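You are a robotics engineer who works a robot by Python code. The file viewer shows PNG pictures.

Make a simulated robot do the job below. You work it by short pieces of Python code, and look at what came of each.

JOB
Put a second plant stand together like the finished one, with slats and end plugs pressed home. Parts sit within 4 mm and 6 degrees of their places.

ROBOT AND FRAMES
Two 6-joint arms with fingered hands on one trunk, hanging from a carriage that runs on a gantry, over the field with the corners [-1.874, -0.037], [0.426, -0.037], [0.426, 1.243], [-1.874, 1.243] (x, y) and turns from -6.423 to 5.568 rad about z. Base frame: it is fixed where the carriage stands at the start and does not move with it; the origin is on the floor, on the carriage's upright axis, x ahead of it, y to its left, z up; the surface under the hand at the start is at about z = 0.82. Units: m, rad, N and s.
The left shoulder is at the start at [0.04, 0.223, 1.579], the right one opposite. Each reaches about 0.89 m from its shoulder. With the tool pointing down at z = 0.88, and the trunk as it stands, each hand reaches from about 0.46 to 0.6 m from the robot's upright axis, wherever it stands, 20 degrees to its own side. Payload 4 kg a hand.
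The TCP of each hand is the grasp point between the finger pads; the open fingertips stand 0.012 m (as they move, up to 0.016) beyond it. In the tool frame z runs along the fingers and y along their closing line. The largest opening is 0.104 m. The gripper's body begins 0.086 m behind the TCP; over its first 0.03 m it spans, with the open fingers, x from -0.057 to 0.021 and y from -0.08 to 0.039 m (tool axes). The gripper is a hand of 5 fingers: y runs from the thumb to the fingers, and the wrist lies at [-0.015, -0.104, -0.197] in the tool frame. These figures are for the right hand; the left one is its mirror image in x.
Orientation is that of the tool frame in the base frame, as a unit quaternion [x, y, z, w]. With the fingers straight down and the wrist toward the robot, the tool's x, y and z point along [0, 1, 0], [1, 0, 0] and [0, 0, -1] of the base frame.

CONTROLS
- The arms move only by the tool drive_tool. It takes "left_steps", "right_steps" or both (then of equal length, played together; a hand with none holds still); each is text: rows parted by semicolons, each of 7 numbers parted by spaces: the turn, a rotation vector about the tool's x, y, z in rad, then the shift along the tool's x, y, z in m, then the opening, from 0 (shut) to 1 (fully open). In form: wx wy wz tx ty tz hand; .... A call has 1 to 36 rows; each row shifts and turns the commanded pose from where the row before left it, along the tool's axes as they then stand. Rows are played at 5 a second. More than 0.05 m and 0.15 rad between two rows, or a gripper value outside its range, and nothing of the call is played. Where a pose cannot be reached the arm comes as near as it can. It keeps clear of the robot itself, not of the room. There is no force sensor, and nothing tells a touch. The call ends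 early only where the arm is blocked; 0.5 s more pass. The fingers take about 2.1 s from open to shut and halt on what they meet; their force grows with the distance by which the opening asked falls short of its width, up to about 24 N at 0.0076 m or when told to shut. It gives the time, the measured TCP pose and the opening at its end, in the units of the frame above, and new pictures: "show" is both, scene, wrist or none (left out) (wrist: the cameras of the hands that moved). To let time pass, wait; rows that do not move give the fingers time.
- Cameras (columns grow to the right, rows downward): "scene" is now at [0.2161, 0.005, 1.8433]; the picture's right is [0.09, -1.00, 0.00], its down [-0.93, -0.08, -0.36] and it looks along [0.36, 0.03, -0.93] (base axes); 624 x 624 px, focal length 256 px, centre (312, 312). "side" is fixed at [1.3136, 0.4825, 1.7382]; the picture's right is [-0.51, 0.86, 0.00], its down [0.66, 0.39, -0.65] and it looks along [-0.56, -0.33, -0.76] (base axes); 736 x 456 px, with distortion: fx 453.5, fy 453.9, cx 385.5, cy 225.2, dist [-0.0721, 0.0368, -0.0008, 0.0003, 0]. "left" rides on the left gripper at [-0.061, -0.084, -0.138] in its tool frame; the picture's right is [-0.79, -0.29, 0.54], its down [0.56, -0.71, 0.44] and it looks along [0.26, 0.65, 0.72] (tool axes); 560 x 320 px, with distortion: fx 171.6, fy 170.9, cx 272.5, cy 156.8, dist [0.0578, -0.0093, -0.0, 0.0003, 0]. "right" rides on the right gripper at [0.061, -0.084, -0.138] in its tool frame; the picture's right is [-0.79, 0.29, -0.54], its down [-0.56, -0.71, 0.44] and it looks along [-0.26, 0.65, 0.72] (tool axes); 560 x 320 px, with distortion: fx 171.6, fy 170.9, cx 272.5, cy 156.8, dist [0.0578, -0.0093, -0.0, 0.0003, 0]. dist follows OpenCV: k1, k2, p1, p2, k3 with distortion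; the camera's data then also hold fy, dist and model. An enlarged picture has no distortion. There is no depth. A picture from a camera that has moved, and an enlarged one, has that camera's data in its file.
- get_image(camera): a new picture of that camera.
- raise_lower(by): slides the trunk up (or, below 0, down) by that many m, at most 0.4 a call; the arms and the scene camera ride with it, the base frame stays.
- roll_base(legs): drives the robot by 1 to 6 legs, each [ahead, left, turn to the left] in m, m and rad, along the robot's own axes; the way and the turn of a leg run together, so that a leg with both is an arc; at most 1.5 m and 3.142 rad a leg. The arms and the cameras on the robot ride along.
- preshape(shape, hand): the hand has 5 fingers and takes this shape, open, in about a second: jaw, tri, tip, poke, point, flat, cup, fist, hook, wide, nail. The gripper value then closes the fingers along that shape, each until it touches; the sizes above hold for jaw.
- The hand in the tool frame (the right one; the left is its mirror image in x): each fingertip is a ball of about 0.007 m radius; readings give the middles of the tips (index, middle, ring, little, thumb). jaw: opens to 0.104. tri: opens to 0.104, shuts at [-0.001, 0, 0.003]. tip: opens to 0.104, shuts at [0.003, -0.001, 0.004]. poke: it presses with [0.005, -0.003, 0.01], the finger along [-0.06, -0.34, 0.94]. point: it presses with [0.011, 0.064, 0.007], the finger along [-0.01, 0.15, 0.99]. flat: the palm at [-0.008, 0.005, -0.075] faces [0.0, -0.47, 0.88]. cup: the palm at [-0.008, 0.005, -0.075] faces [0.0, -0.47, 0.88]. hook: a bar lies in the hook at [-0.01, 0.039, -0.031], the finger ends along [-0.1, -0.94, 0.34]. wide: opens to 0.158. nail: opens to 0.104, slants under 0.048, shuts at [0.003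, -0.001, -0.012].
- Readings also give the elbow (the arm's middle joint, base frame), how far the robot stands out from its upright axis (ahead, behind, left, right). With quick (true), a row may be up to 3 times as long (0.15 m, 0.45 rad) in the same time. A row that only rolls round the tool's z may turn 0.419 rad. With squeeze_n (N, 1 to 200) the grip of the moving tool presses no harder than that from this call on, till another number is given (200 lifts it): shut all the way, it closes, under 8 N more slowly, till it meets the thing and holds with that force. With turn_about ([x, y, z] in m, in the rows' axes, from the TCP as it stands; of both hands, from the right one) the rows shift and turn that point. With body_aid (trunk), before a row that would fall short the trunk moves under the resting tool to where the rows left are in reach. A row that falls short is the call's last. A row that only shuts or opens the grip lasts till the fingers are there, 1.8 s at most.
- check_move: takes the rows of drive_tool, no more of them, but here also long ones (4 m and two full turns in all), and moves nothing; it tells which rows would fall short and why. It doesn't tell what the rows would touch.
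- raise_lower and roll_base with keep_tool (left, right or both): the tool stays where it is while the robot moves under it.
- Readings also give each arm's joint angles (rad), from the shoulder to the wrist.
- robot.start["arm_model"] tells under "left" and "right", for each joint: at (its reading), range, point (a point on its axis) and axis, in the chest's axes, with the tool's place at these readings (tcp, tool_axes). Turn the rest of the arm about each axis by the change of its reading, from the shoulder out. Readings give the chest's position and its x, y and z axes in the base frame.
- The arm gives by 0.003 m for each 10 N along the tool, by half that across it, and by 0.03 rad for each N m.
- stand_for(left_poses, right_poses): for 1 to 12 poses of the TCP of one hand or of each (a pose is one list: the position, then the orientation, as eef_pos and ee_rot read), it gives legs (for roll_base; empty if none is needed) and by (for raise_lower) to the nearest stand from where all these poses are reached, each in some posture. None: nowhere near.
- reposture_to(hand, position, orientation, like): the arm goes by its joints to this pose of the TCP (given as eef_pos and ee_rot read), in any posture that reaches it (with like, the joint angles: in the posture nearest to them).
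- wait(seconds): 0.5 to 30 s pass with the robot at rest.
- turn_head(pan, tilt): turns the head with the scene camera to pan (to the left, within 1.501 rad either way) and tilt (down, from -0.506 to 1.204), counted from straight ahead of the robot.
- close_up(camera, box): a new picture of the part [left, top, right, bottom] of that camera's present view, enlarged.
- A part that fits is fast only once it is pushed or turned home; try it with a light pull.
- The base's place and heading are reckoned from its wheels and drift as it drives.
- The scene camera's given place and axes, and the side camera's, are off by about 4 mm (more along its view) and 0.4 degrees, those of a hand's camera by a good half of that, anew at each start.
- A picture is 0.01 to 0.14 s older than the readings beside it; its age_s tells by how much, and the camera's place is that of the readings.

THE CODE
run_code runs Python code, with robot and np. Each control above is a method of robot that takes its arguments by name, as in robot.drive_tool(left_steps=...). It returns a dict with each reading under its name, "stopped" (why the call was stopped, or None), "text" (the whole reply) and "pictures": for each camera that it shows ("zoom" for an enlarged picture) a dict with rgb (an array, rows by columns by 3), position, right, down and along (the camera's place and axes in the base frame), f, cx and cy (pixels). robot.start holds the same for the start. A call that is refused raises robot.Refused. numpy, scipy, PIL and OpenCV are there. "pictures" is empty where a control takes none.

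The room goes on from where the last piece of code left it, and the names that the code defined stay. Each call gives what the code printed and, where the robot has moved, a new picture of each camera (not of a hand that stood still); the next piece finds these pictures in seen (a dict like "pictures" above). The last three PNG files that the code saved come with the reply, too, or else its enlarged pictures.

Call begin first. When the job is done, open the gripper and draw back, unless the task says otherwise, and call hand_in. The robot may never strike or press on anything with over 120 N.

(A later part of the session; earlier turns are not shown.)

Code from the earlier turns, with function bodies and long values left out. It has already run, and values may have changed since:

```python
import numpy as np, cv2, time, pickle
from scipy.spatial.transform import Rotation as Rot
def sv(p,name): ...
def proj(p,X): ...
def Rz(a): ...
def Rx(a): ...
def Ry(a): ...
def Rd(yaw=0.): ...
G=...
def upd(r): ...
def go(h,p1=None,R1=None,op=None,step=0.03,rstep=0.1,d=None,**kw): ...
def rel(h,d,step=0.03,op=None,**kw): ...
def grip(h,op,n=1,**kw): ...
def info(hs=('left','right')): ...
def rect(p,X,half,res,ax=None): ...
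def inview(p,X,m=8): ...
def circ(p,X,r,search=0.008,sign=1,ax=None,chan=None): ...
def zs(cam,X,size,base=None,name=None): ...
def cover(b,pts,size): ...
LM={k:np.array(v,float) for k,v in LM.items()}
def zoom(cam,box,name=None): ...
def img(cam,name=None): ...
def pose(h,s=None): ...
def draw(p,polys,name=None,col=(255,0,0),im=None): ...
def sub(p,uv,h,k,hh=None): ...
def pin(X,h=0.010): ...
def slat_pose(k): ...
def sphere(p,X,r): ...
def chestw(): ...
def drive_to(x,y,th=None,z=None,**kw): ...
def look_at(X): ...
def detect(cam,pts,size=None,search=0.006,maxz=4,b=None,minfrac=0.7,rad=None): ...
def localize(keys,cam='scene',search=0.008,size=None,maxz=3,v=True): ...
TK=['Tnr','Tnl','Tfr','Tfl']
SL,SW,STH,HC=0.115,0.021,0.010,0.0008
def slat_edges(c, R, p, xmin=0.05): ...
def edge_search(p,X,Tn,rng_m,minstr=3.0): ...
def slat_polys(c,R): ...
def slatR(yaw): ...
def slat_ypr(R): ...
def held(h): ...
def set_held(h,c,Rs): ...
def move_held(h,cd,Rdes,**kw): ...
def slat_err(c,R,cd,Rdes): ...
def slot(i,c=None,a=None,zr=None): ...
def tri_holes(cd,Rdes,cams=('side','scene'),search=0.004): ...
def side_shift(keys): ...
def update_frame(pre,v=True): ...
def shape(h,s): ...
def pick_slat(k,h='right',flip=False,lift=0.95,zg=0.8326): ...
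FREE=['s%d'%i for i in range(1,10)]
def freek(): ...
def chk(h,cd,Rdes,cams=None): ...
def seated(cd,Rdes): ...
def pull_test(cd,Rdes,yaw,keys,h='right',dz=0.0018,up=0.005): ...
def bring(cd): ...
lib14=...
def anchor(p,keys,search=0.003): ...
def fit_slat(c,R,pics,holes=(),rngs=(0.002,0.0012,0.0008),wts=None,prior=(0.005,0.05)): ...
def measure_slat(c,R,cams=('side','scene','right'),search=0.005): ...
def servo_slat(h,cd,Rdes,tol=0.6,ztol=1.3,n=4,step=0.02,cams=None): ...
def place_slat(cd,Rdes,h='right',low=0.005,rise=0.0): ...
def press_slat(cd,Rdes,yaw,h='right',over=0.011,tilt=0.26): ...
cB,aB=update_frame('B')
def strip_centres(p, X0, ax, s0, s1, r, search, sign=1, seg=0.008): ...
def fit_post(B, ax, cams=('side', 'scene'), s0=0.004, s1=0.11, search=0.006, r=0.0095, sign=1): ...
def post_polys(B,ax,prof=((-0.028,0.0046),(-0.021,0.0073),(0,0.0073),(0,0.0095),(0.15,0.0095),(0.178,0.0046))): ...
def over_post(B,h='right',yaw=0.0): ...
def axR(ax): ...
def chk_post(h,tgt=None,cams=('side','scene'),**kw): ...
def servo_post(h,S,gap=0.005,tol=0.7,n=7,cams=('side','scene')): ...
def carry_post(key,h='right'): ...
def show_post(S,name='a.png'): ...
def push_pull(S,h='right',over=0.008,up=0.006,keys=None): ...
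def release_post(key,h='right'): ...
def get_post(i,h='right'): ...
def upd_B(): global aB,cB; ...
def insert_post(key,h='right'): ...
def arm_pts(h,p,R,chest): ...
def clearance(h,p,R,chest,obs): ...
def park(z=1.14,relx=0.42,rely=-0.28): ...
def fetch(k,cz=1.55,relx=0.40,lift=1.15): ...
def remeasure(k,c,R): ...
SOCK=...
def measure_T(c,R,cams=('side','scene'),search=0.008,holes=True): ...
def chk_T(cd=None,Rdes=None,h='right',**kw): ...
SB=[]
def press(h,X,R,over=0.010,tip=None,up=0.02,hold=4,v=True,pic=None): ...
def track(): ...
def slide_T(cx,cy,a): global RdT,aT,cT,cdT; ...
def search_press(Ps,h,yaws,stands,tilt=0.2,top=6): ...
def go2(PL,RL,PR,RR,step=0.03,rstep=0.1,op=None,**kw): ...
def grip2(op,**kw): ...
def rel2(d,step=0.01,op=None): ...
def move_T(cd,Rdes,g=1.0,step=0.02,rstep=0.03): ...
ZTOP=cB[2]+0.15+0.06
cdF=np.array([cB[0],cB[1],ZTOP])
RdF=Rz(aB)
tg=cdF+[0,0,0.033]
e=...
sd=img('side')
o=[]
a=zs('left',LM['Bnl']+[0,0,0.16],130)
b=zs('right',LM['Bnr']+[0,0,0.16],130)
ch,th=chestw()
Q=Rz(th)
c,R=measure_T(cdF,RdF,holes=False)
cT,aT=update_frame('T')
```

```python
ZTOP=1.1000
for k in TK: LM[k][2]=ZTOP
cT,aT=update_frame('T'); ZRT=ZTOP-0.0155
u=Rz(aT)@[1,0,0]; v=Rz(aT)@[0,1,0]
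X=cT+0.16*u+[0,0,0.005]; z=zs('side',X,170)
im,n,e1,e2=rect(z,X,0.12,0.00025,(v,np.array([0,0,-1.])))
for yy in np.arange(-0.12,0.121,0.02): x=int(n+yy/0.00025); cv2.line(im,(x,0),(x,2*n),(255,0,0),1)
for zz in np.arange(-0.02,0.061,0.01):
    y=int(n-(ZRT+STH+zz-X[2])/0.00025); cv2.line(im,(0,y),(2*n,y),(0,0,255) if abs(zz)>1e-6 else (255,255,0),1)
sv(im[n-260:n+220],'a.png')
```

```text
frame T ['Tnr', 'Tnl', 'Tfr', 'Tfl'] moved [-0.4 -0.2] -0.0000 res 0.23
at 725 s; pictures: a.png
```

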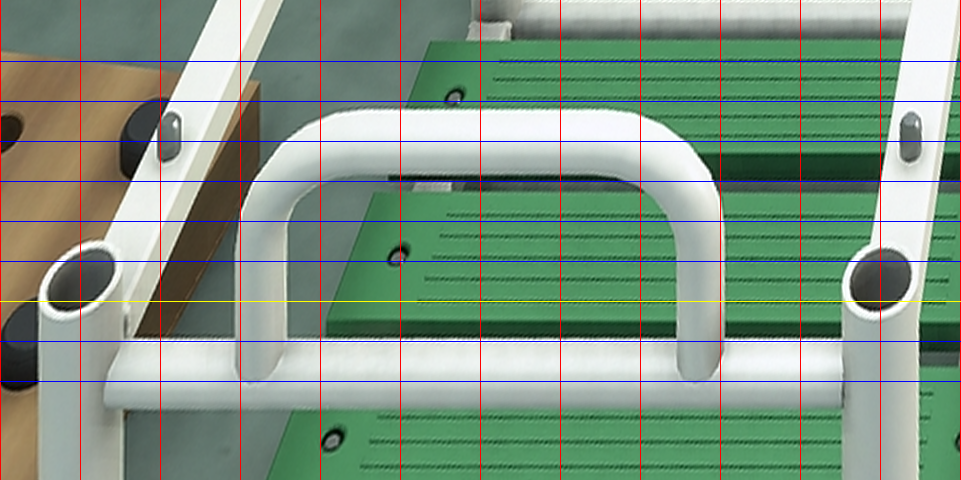

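```python
lib14=lib14.replace("d=circ(p,pts[k],0.0036,search)","d=circ(p,pts[k],0.0036,search,ax=(-R[:,0],R[:,1]))"); exec(lib14)
def press_slat(cd,Rdes,yaw,h='right',over=0.011,tilt=0.26):
    shape(h,'poke'); G.op[h]=0.0; grip(h,0.0)
    for s in (1,-1): press(h,cd+Rdes@[s*0.087,0,-0.0005],Rd(yaw)@Rx(-tilt),over=over)
def fetch(k,cz=1.54,relx=0.40):
    ch,_=chestw()
    if ch[2]<1.61: drive_to(ch[0],ch[1],None,z=1.62)
    park(1.20)
    c,a=slat_pose(k)
    drive_to(c[0]-relx,c[1]+0.28,0); drive_to(c[0]-relx,c[1]+0.28,0,z=cz); look_at(c+[0.1,0.1,0])
    localize(freek()+SB,maxz=2)
    ok=pick_slat(k,lift=0.93); print('picked',ok)
    if ok:
        FREE.remove(k); p,R=pose('right'); go('right',[p[0],p[1],1.115],Rd(0),step=0.025); upd(robot.raise_lower(by=1.62-chestw()[0][2]))
        print('open',G.s['right_opening'],pose('right')[0])
    return ok
def bring(cd,relx=0.42):
    drive_to(cd[0]-relx,cd[1]+0.28,0); look_at(cd); G.anch=TK; localize(TK+SB,maxz=2)
def tslot(i): return slot(i,cT,aT,ZRT)
def tilted(i,phi,hb):
    c,R=tslot(i); Rt=Rz(aT)@Ry(phi)@slatR(0); return np.r_[c[:2],ZRT+hb]+Rt@[0,0,STH],Rt
if fetch('s5'):
    cd,Rdes=tslot(-2); bring(cd); u=Rz(aT)@[1,0,0]
    ct,Rt=tilted(-2,0.314,0.014)
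    move_held('right',ct+0.025*u+[0,0,0.07],Rt,rstep=0.08); move_held('right',ct+0.012*u+[0,0,0.004],Rt,step=0.012); chk('right',ct,Rt); info('right')
    c,R=held('right'); draw(G.pics[0],slat_polys(c,R),'a.png'); z=zs('right',pose('right')[0]-0.03*u+[0,0,0.02],260,None,'b.png'); z=zs('scene',ct-0.03*u,104,None,'c.png')
```

```text
localize ['s5R', 'sB1L', 'sB2L', 'sB3L', 'sB0R', 'sB1R', 'sB3R', 'sB4L', 's9R'] shift mm [0.8 0.5] rot 0.0003 res max 0.72 off [-0.0006  0.      0.0002]
grip 0.0333 [-0.0006  0.0016  0.002 ] [0.8277 0.8288 0.8285]
lifted [1.9 0.8 0.1] [ 1.  -0.2 -0.2] siL siR riL riR fit 0.21 open 0.0333
in hand [-0.9  2.5  1.1]
picked True
open 0.0327 [0.2299 0.1994 1.1947]
localize ['Tnl', 'Tfl', 'sB2R', 'sB4L', 'Tfr'] shift mm [0.2 0.9] rot 0.0000 res max 0.43 off [-0.0004  0.0009  0.0003]
  L [10.6  0.5  4.4] R [8.3 0.3 3. ] roll 17.8 siL siR scL riL riR fit 0.13 jump [-2.  -2.  -0.3]
right [0.4671 0.1797 1.1138] ypr [ 5.75 17.51 -0.02] open 0.0326 tri q [ 0.06  0.04  0.    1.79  0.07 -1.52 -0.09]
base [0.0322, 0.4568, 0.001] chest [0.0334, 0.4547, 1.6168] head [-0.583, 1.108] t 751.2
at 751 s; pictures: scene, right, left, side, a.png, b.png, c.png
```

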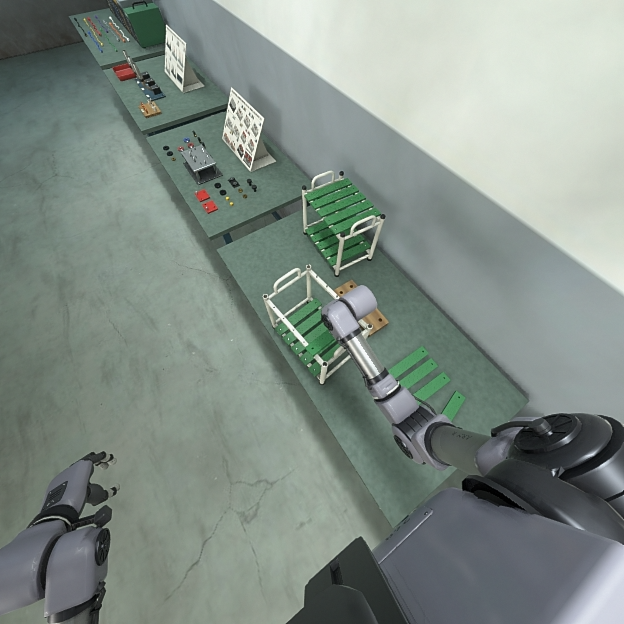

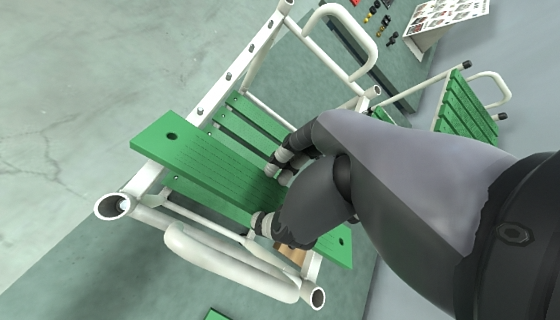

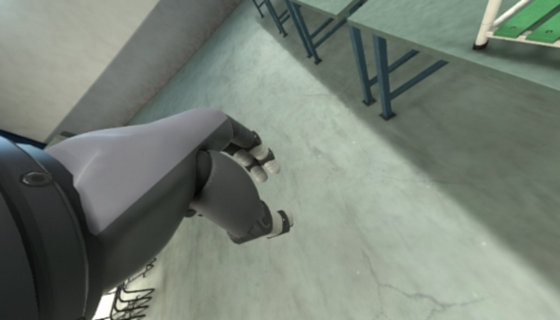

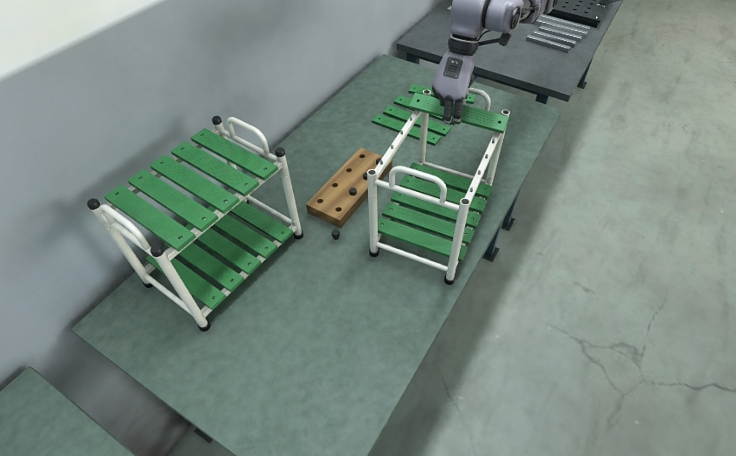

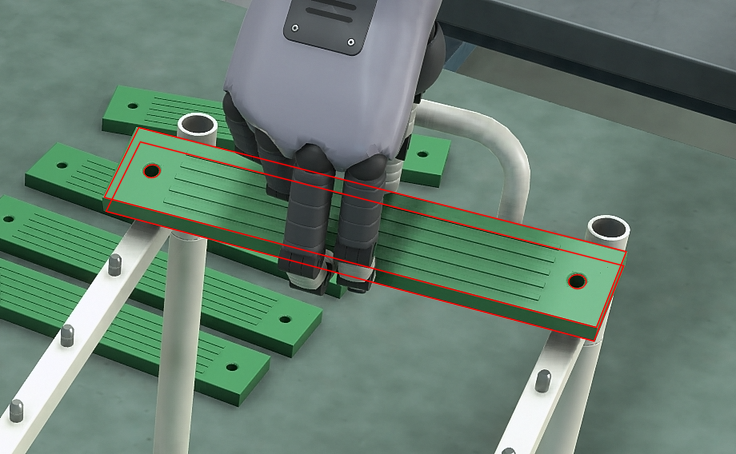

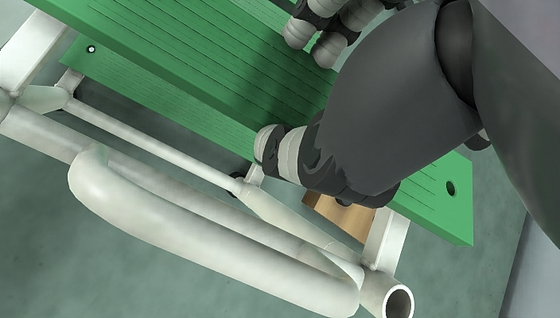

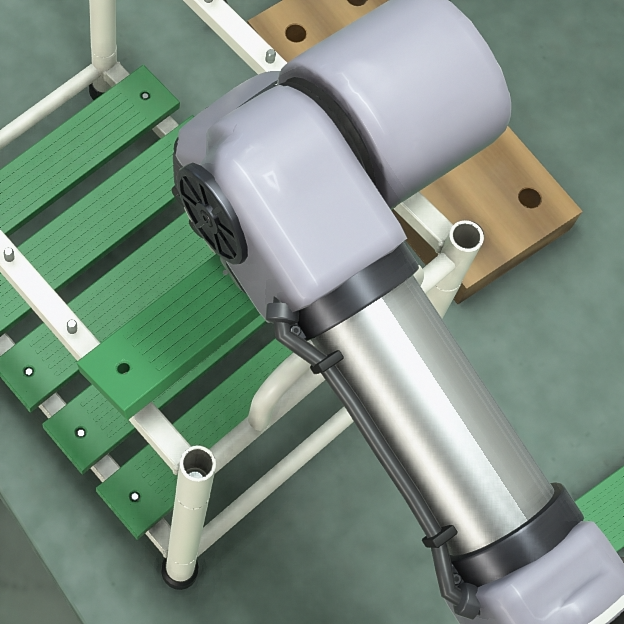

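```python
ok=servo_slat('right',ct,Rt,tol=0.7,n=7,step=0.006); print(ok)
cl,_=tilted(-2,0.314,0.0072)
if ok:
    c,R=held('right'); d=cl-c; d[:2]*=0.4; rel('right',d,step=0.002); e=chk('right',cl,Rt)
    sv(G.pics[0],'a.png'); z=zs('right',pose('right')[0]-0.03*u+[0,0,0.02],260,None,'b.png')
    print(side_shift(TK))
```

```text
L [ 0.6 -0.  -0.4] R [-0.3 -0.1  0.5] roll 18.0 siL siR scL riL riR fit 0.08 jump [-0.  -0.3  0.3]
True
  L [0.5 0.3 0.6] R [-0.1  0.2  0.6] roll 18.2 siL siR scL riL riR fit 0.13 jump [-1.3  2.  -0.4]
{'Tnr': [0.2, 0.1], 'Tnl': [0.2, -0.1], 'Tfr': [-0.2, 0.0], 'Tfl': [-0.2, -0.1]}
at 753 s; pictures: scene, right, side, a.png, b.png
```

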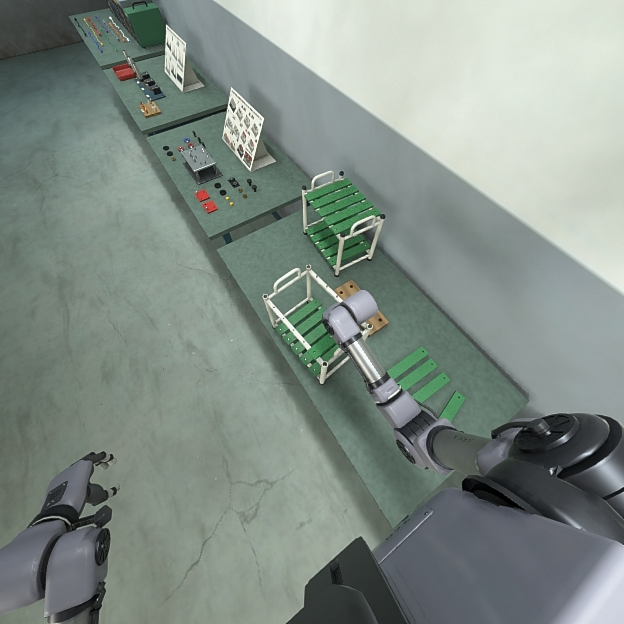

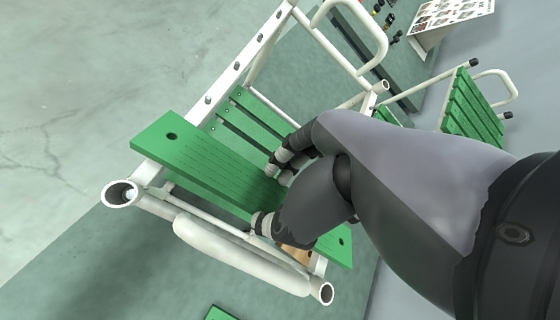

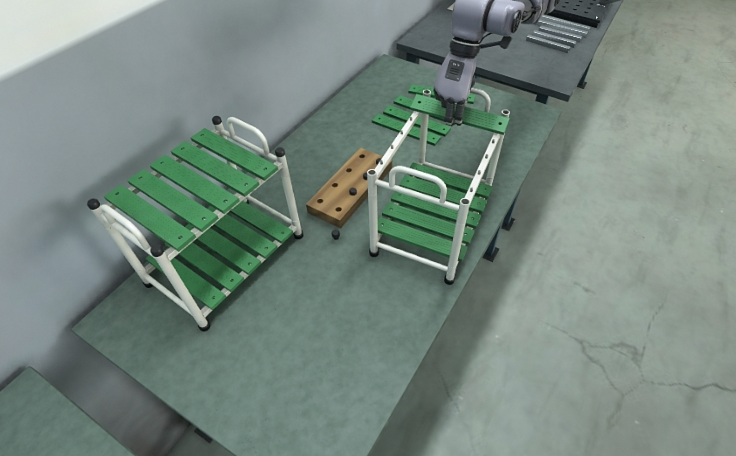

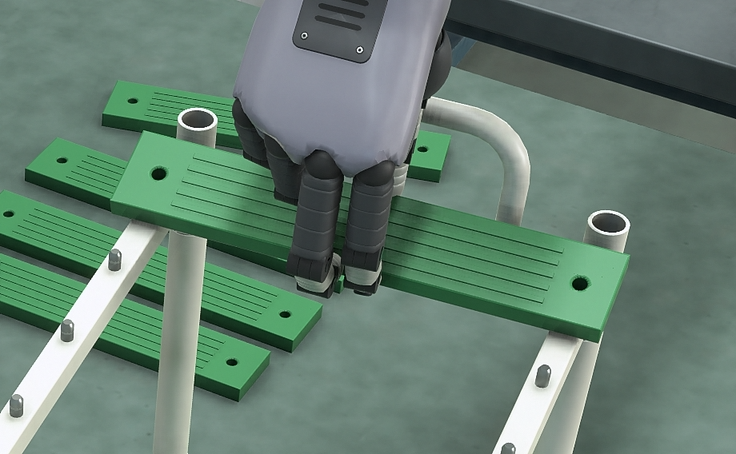

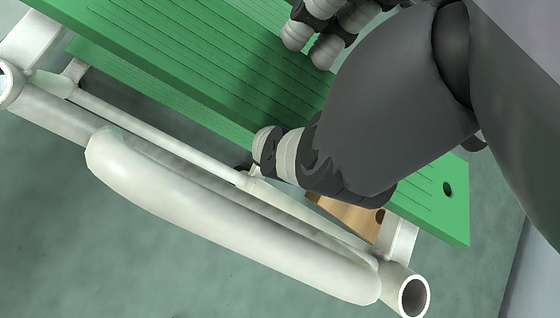

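```python
def finish_tilted(i,phi,cd,Rdes):
    c2,R2=tilted(i,phi*0.85,0.0058); c,R=held('right'); cl,_=tilted(i,phi,0.0072)
    tgt=c+(c2-cl); tgt[2]=c2[2]
    move_held('right',tgt,R2,step=0.002,rstep=0.02); chk('right',c2,R2)
    grip('right',0.44); p,R=pose('right'); rel('right',-0.06*R[:,2],step=0.008)
    return seated(cd,Rdes)
ok=finish_tilted(-2,0.314,cd,Rdes); print(ok,side_shift(TK)); z=zs('side',cd,140,None,'a.png')
```

```text
L [ 0.  -0.  -0.4] R [ 0.2 -0.  -0.1] roll 15.4 siL siR scL riL riR fit 0.12 jump [ 0.7  0.1 -0.6]
seated? {'sL': array([-0.2, -0.5]), 'sR': array([-0.1, -0.3])}
True {'Tnr': [0.2, 0.2], 'Tnl': [0.2, -0.1], 'Tfr': [-0.3, 0.0], 'Tfl': [-0.2, -0.1]}
at 758 s; pictures: scene, right, side, a.png
```

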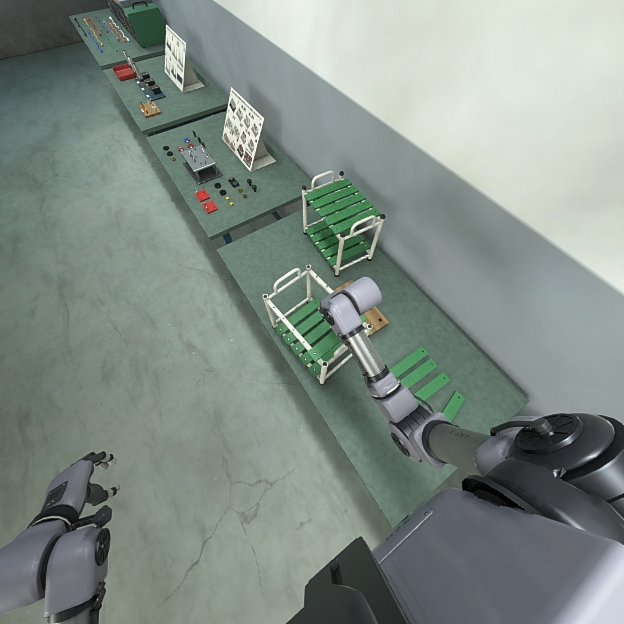

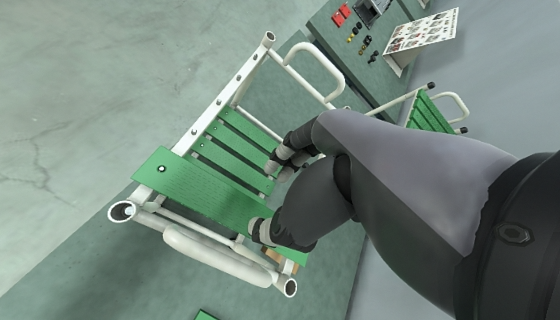

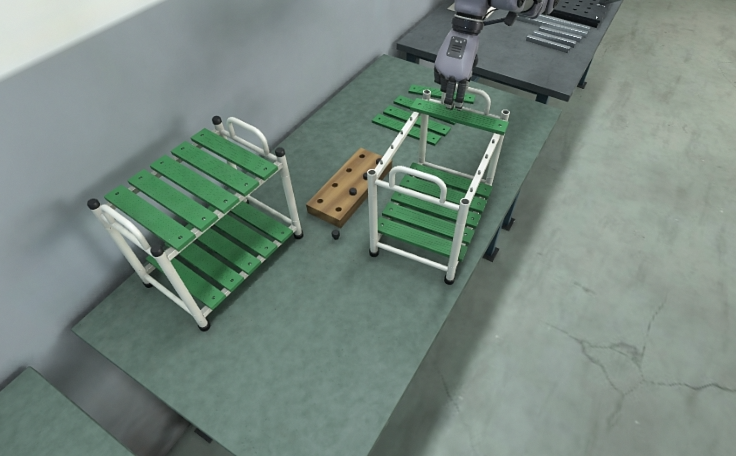

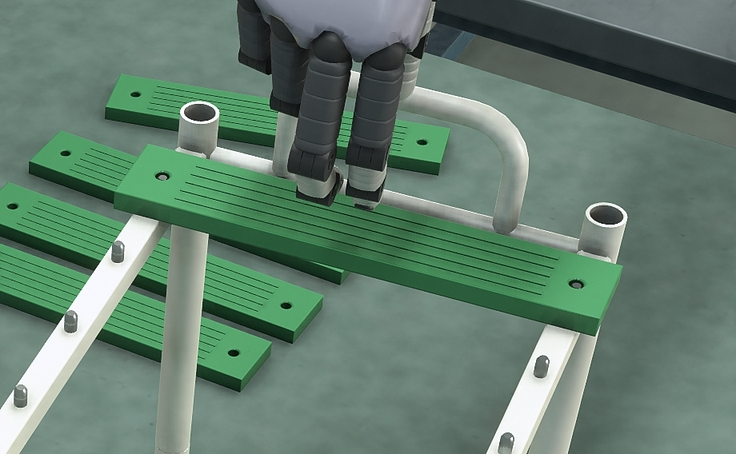

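```python
def press_top(i,yawL=-0.1,yawR=0.5,tilt=0.2,dx=0.0,over=0.011):
    global cT,aT
    cd,Rdes=tslot(i); u=Rz(aT)@[1,0,0]; pic=[]
    p,R=pose('right'); go('right',[p[0],p[1],max(p[2],1.17)]); go('right',np.r_[cd[:2]+0.01*u[:2],1.175],Rd(aT))
    shape('right','poke'); G.op['right']=0.0; grip('right',0.0)
    for s,yw in ((1,yawL),(-1,yawR)):
        X=cd+Rdes@[s*0.086,0,-0.0005]+dx*u; R=Rd(aT+yw)@Rx(-tilt)
        go('right',X+[0,0,0.07],R,rstep=0.12)
        press('right',X,R,over=over,pic=pic); rel('right',[0,0,0.04])
    go('right',np.r_[cd[:2]+[-0.03,-0.02],1.2],Rd(0),rstep=0.12)
    sv(np.hstack(pic),'a.png'); cT,aT=update_frame('T'); seated(*tslot(i))
press_top(-2); upd_B()
```

```text
["right hand out of reach, approached as far as the arm can: row 1 (row 1: the arm would meet the robot's body; short by 0.014 m and 0.017 rad)"]
["right hand out of reach, approached as far as the arm can: row 1 (row 1: the arm would meet the robot's body; short by 0.009 m and 0.017 rad)"]
  press dev [ 2.1  1.1 -1.8] F~31 tip [0.0051, -0.0026, 0.0021] []
frame T ['Tnr', 'Tnl', 'Tfr', 'Tfl'] moved [ 0.  -0.1] 0.0000 res 0.24
seated? {'sL': array([-0.1, -0.1]), 'sR': array([0. , 0.1])}
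B moved [ 0. -0.] 0.0001 4 res 0.24
at 772 s; pictures: scene, right, side, a.png
```

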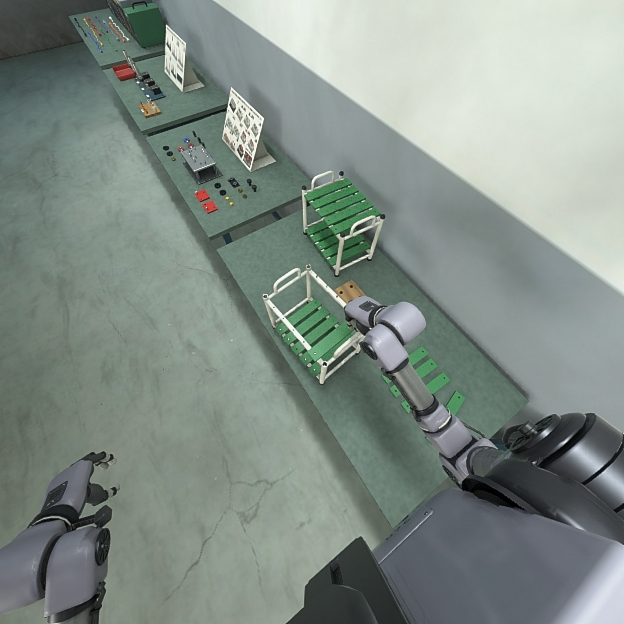

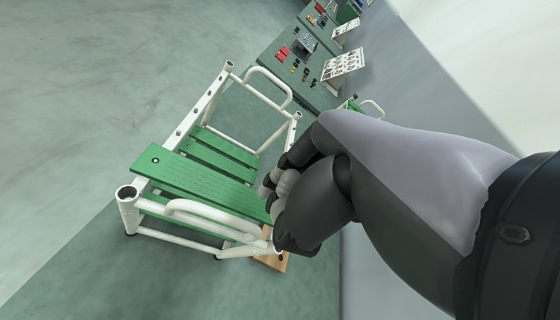

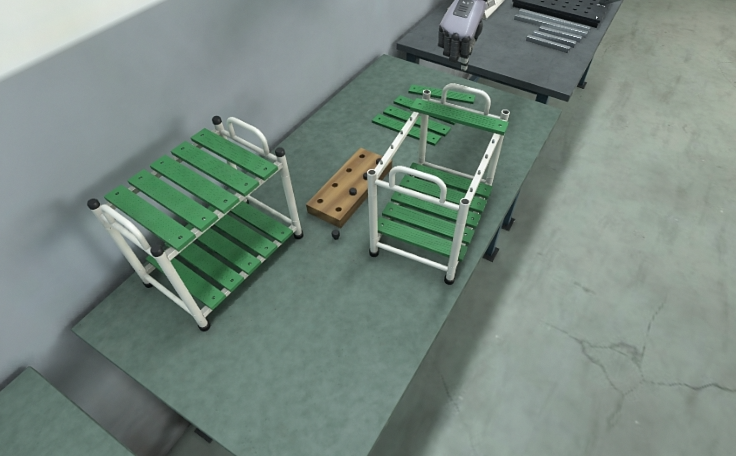

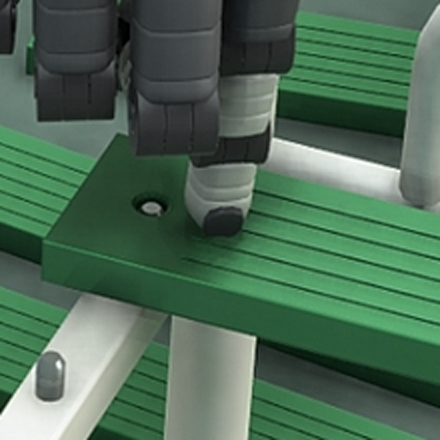

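```python
def press_top(i,yawL=-0.1,yawR=0.5,tilt=0.2,dx=0.0,over=0.011,ends=(1,-1)):
    global cT,aT
    cd,Rdes=tslot(i); u=Rz(aT)@[1,0,0]; pic=[]
    p,R=pose('right'); go('right',[p[0],p[1],max(p[2],1.18)]); go('right',np.r_[cd[:2]+[0,-0.03],1.19],Rd(aT))
    drive_to(cd[0]-0.45,cd[1]+0.35,0)
    shape('right','poke'); G.op['right']=0.0; grip('right',0.0); n=0
    for s,yw in ((1,yawL),(-1,yawR)):
        if s not in ends: continue
        X=cd+Rdes@[s*0.086,0,-0.0005]+dx*u; R=Rd(aT+yw)@Rx(-tilt)
        go('right',X+[0,0,0.07],R,rstep=0.12)
        n+=press('right',X,R,over=over,pic=pic); rel('right',[0,0,0.04])
    ch,_=chestw(); go('right',[ch[0]+0.42,ch[1]-0.36,1.2],Rd(0),rstep=0.12)
    if pic: sv(np.hstack(pic),'a.png')
    cT,aT=update_frame('T'); seated(*tslot(i)); print('pressed',n)
press_top(-2,ends=(1,))
```

```text
press dev [ 3.3  0.  -0.9] F~34 tip [0.0049, -0.0023, 0.0021] []
frame T ['Tnr', 'Tnl', 'Tfr', 'Tfl'] moved [-0. -0.] -0.0002 res 0.23
seated? {'sL': array([-0.1, -0.1]), 'sR': array([-0. ,  0.1])}
pressed 1
at 782 s; pictures: scene, right, left, side, a.png
```

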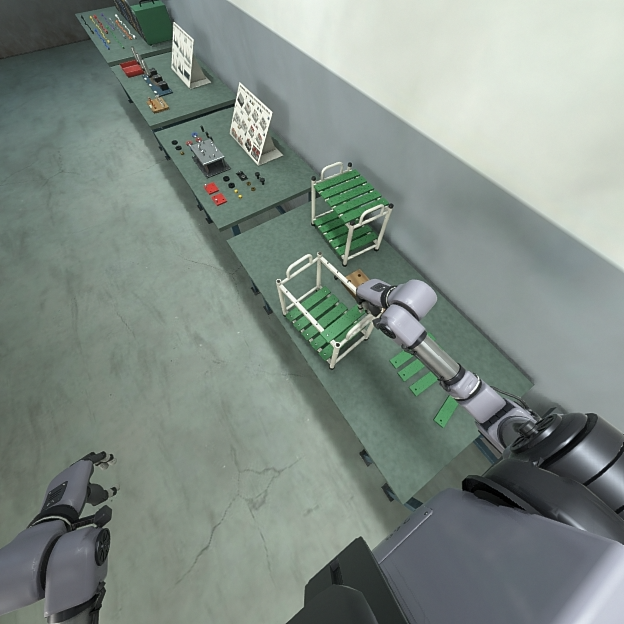

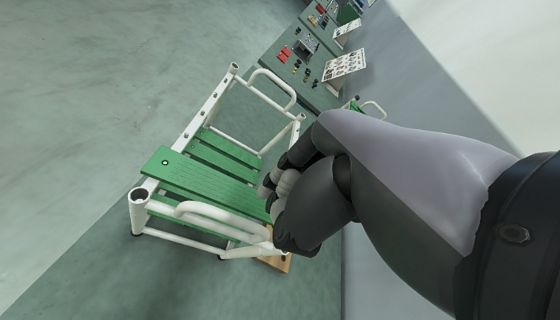

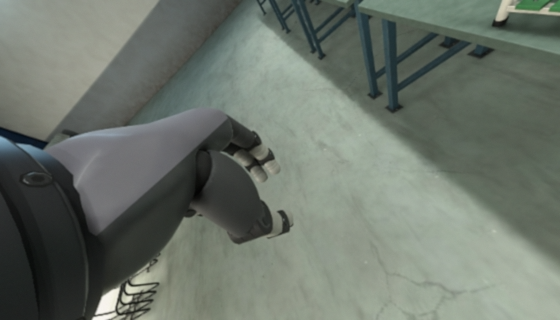

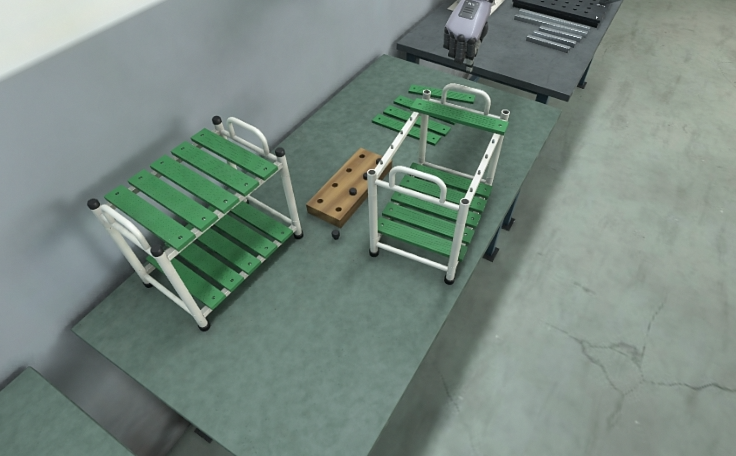

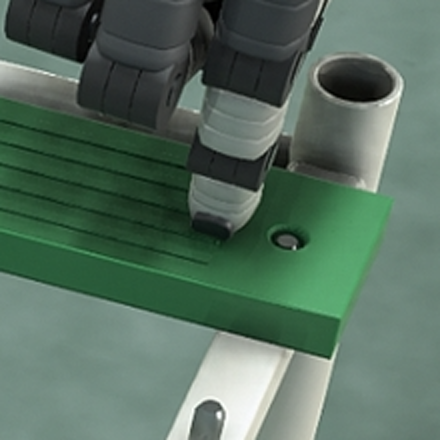

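```python
if fetch('s9',relx=0.38):
    cd,Rdes=tslot(2); bring(cd,relx=0.46); u=Rz(aT)@[1,0,0]
    ct,Rt=tilted(2,-0.33,0.014)
    move_held('right',ct-0.03*u+[0,0,0.08],Rt,rstep=0.08); move_held('right',ct-0.014*u+[0,0,0.004],Rt,step=0.012); chk('right',ct,Rt); info('right')
    c,R=held('right'); draw(G.pics[0],slat_polys(c,R),'a.png'); z=zs('right',pose('right')[0]+0.03*u+[0,0,0.02],200,None,'b.png'); z=zs('scene',ct+0.03*u,104,None,'c.png')
```

```text
localize ['s6L', 's7L', 'sB0R', 'sB1R', 's6R', 's7R', 's9L'] shift mm [ 0.1 -0.8] rot -0.0005 res max 0.44 off [-0.0003  0.0002 -0.0002]
grip 0.0319 [0.0012 0.0017 0.0024] [0.8293 0.8299 0.8288]
lifted [ 0.9 -0.6 -1.5] [14.9  0.3 -0.7] siL siR riL riR fit 0.24 open 0.0319
in hand [-2.2 -1.   3.1]
picked True
open 0.0319 [ 0.0217 -0.0513  1.1934]
localize ['Tnl', 'Tfl', 'sB0L', 'sB2L', 'Tnr', 'Tfr'] shift mm [-0.7  1. ] rot -0.0001 res max 0.33 off [-0.001   0.0013 -0.0003]
  L [-15.4  -1.2   3.4] R [-18.6  -1.5   4.4] roll -18.8 scL riL riR fit 0.27 jump [0.1 0.7 1.1]
right [0.6566 0.2016 1.114 ] ypr [  5.82 -20.1    0.94] open 0.0319 tri q [-0.32  0.13  0.    1.94  0.22 -0.62 -0.09]
base [0.2195, 0.4818, 0.002] chest [0.2198, 0.4831, 1.6181] head [-0.555, 1.082] t 811.0
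at 811 s; pictures: scene, right, left, side, a.png, b.png, c.png
```

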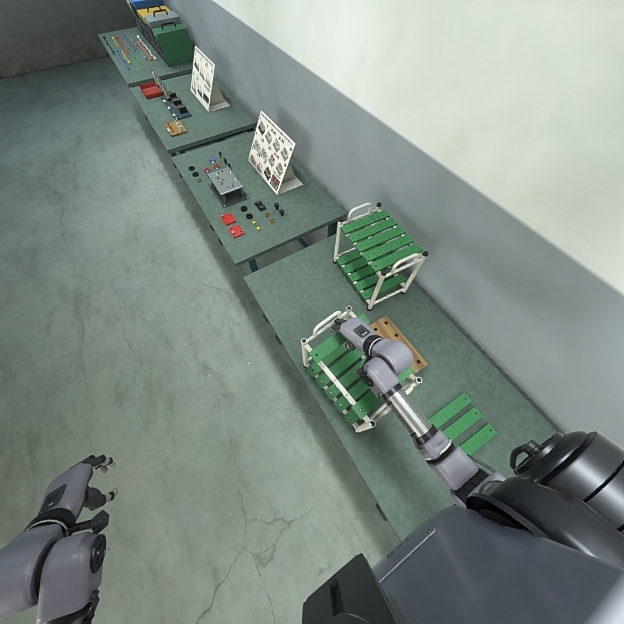

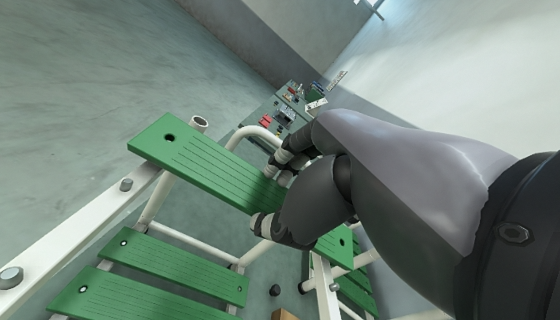

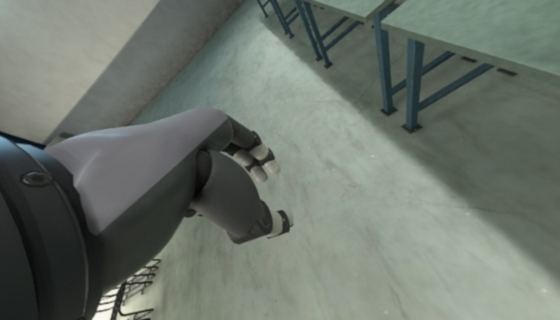

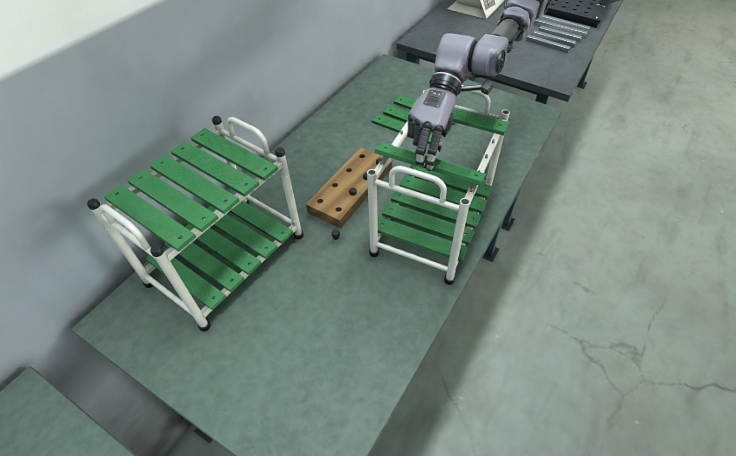

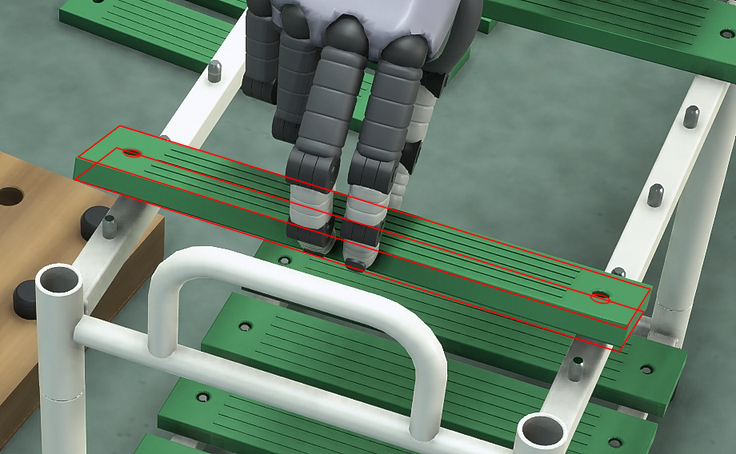

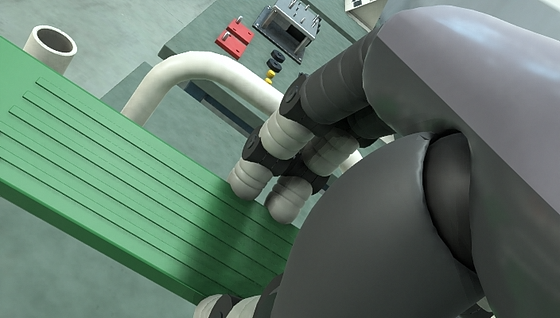

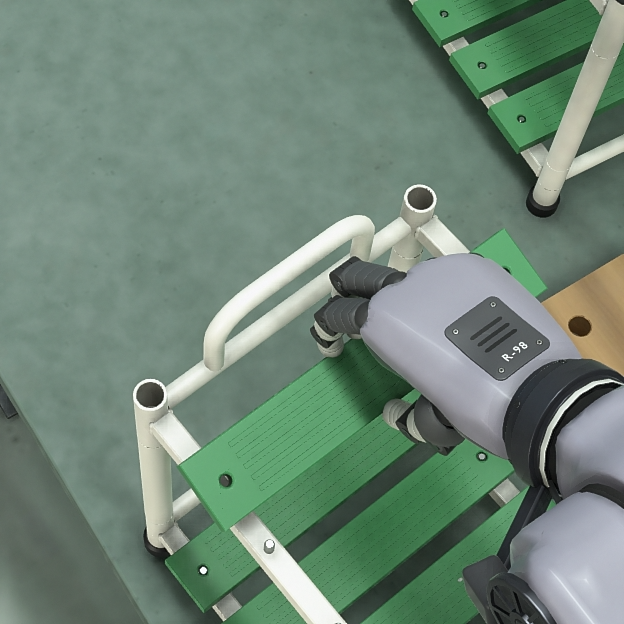

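```python
ok=servo_slat('right',ct,Rt,tol=0.7,n=7,step=0.006); print(ok)
cl,_=tilted(2,-0.33,0.0075)
if ok:
    c,R=held('right'); d=cl-c; d[:2]*=0.4; rel('right',d,step=0.002); e=chk('right',cl,Rt)
    c,R=held('right'); draw(G.pics[0],slat_polys(c,R),'a.png'); z=zs('scene',ct+0.03*u,104,None,'c.png')
    print(side_shift(TK))
```

```text
L [-0.7  0.5  2.4] R [0.6 0.7 0.9] roll -18.4 siL scL riL riR fit 0.30 jump [-0.4  1.2  0.5]
  L [ 0.8 -1.1  0.1] R [-0.1 -1.2 -0.7] roll -19.0 riL riR fit 0.21 jump [-0.3 -2.  -0.9]
  L [-0.9  0.7 -0.4] R [-0.1  0.8 -0.5] roll -19.1 siR scL riL riR fit 0.23 jump [-0.1  1.9  0.7]
  L [-0.2  0.5  0.8] R [0.8 0.6 0.5] roll -19.2 riL riR fit 0.25 jump [-0.5 -0.3 -1.2]
  L [ 0.1 -0.3 -0.8] R [-1.6 -0.5  1.1] roll -18.4 scL riL riR fit 0.22 jump [1.3 0.  1.3]
  L [0.6 0.6 0.2] R [-0.2  0.5 -0.3] roll -19.0 siR scL riL riR fit 0.24 jump [ 0.1 -0.2 -0. ]
  L [-0.7  0.6  0.6] R [ 0.2  0.7 -0.4] roll -19.2 scL riL riR fit 0.21 jump [-0.1  0.1  0.1]
True
  L [ 1.3 -0.2 -1.8] R [-0.4 -0.3  0.3] roll -19.5 siR riL riR fit 0.25 jump [ 0.6  1.  -1.1]
{'Tnl': [0.2, -0.1], 'Tfr': [-0.2, 0.0], 'Tfl': [-0.2, -0.1]}
at 816 s; pictures: scene, right, side, a.png, c.png
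```

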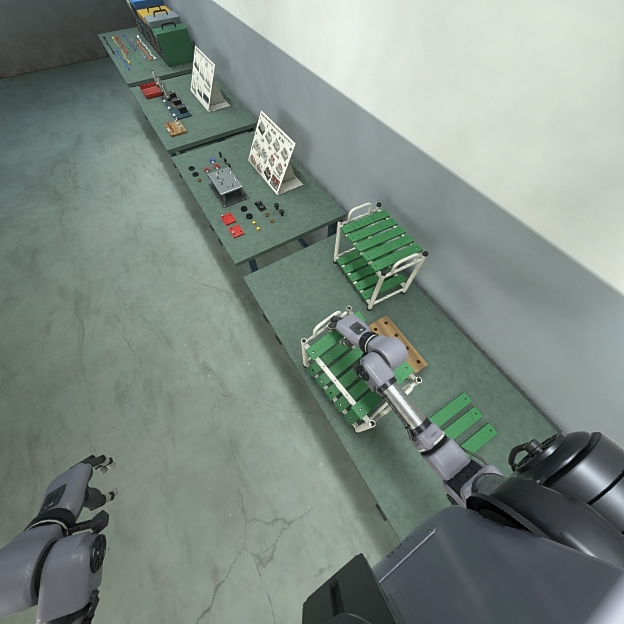

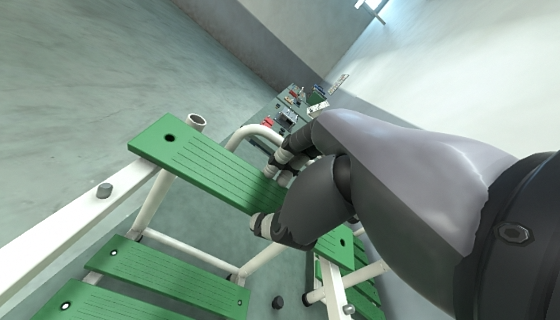

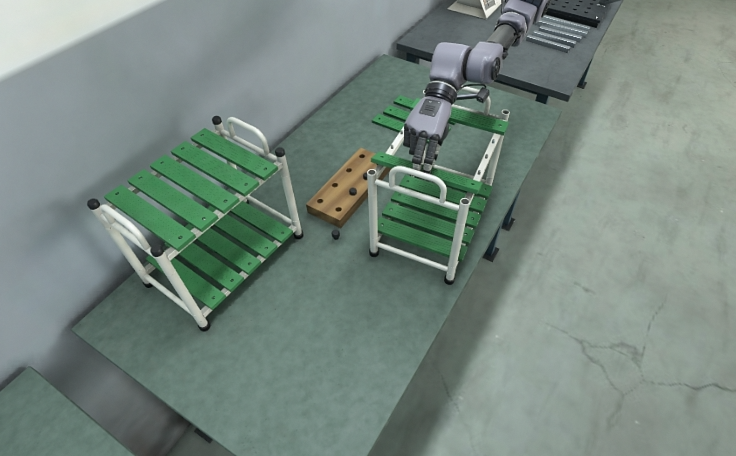

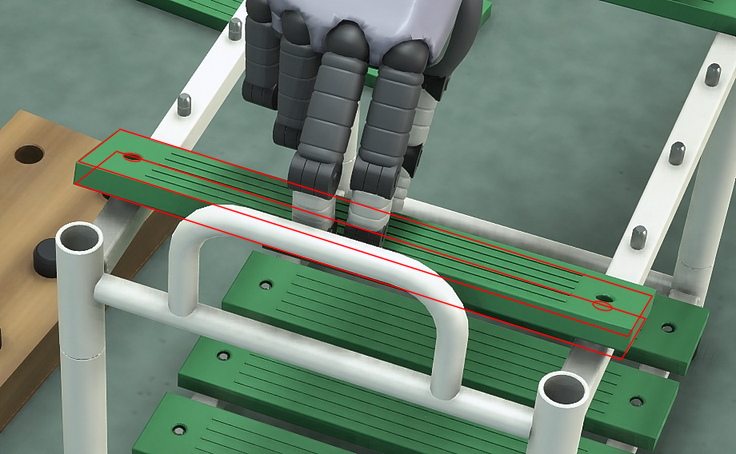

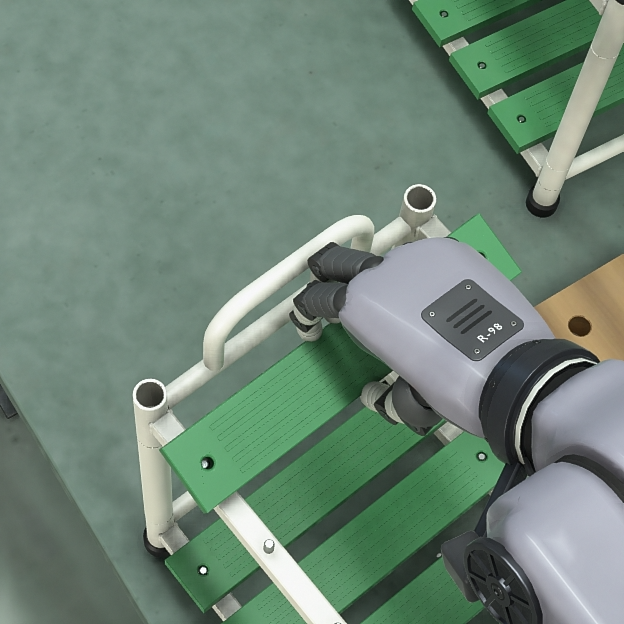

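```python
def blob(p,X,R,search=0.005):
    im,n,e1,e2=rect(p,X,0.012,0.00015,(-R[:,0],R[:,1])); g=im[...,1].astype(np.float32)
    k=np.zeros((81,81),np.float32); cv2.circle(k,(40,40),23,1,-1); k2=np.zeros((81,81),np.float32); cv2.circle(k2,(40,40),39,1,-1); cv2.circle(k2,(40,40),28,0,-1)
    gr=(im[...,1].astype(np.float32)-(im[...,0].astype(np.float32)+im[...,2])/2)
    sc=cv2.filter2D(gr,-1,k2/k2.sum()-k/k.sum()); Y,Xx=np.mgrid[0:2*n+1,0:2*n+1]; sc[np.hypot(Y-n,Xx-n)>search/0.00015]=-99
    w=np.clip(sc-0.85*sc.max(),0,None); cy,cx=(w*Y).sum()/w.sum(),(w*Xx).sum()/w.sum()
    Xc=X+(cx-n)*0.00015*e1+(cy-n)*0.00015*e2; return proj(p,Xc)[0],sc.max()/max(np.median(gr),1)
def measure_slat(c,R,cams=('side','scene','right'),search=0.005):
    pts={'sL':c+R@[0.1,0,-HC],'sR':c+R@[-0.1,0,-HC]}; pics=[]; holes=[]; got=[]
    for cam in cams:
        b=img(cam)
        for box,ks in cover(b,pts,{'scene':110,'side':140}.get(cam,170)):
            p=zoom(cam,box); pics.append(p)
            if cam=='scene': anchor(p,G.anch)
            for k in ks:
                d=circ(p,pts[k],0.0036,search,ax=(-R[:,0],R[:,1]))
                if d['ok'] and d['frac']>0.6 and inview(p,d['X']): holes.append((p,1 if k=='sL' else -1,d['uv'])); got.append(cam[:2]+k[1])
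                elif cam=='side' or (cam=='scene' and k=='sL'):
                    uv,s=blob(p,pts[k],R,search)
                    if 0.45<s<1.3: holes.append((p,1 if k=='sL' else -1,uv)); got.append(cam[:2]+k[1]+'~')
    c1,R1=c,R
    if len(holes)>=2: c1,R1,_,_=fit_slat(c,R,[],holes,rngs=(0,),prior=(0.003,0.02))
    c1,R1,m,n=fit_slat(c1,R1,pics,holes,rngs=(0.0015,0.001))
    G.pics=pics; G.got=' '.join(got); G.m=m
    return c1,R1
e=chk('right',cl,Rt); e=chk('right',cl,Rt)
c,R=held('right'); draw(G.pics[0],slat_polys(c,R),'a.png'); p=G.pics[1]; draw(sub(p,proj(p,c+R@[0.1,0,0])[0],70,4),slat_polys(c,R)+pin(np.r_[(cd+Rdes@[0.1,0,0])[:2],ZRT],0.009),'b.png');
```

```text
L [0.2 0.3 0.7] R [0.2 0.3 1. ] roll -19.2 siR~ scL riL riR fit 0.30 jump [-0.2  0.5  1.7]
  L [0.2 0.3 0.8] R [0.2 0.3 1. ] roll -19.3 siL~ siR~ scL riL riR fit 0.30 jump [ 0.  -0.1 -0. ]
at 816 s; pictures: a.png, b.png
```

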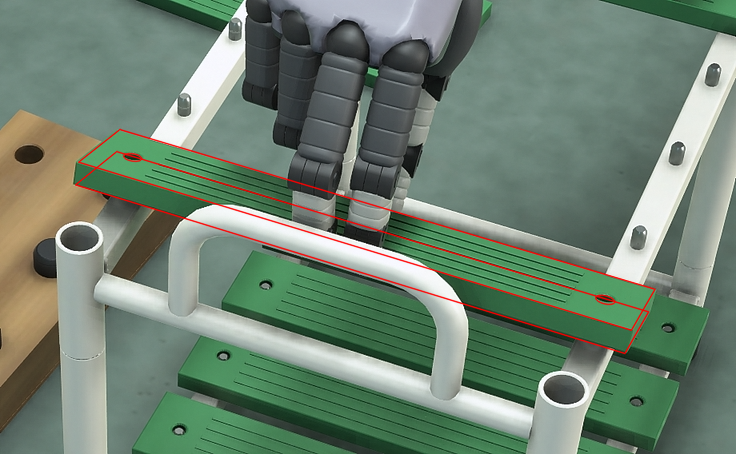

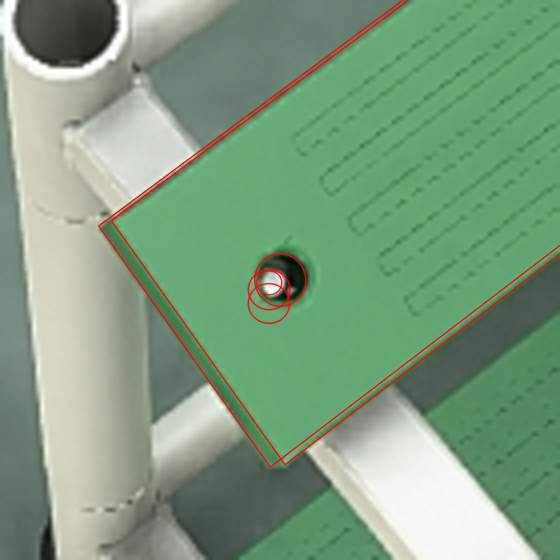

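```python
def finish_tilted(i,phi,cd,Rdes,hb0=0.0075,k=0.88,hb=0.0062):
    c2,R2=tilted(i,phi*k,hb); c,R=held('right'); cl,_=tilted(i,phi,hb0)
    tgt=c+(c2-cl); tgt[2]=c2[2]
    move_held('right',tgt,R2,step=0.002,rstep=0.02); chk('right',c2,R2)
    grip('right',0.44); p,R=pose('right'); rel('right',-0.06*R[:,2],step=0.008)
    return seated(cd,Rdes)
ok=finish_tilted(2,-0.33,cd,Rdes); print(ok,side_shift(TK)); z=zs('side',cd,140,None,'a.png')
```

```text
L [-0.   0.2 -0.2] R [-0.1  0.2 -0.3] roll -16.4 siL~ siR scL riL riR fit 0.26 jump [-1.7 -1.7 -1. ]
seated? {'sL': array([ 0.3, -0.4]), 'sR': array([ 0.3, -0.3])}
True {'Tnl': [0.4, 0.0], 'Tfr': [-0.2, -0.0], 'Tfl': [-0.1, -0.1]}
at 821 s; pictures: scene, right, side, a.png
```

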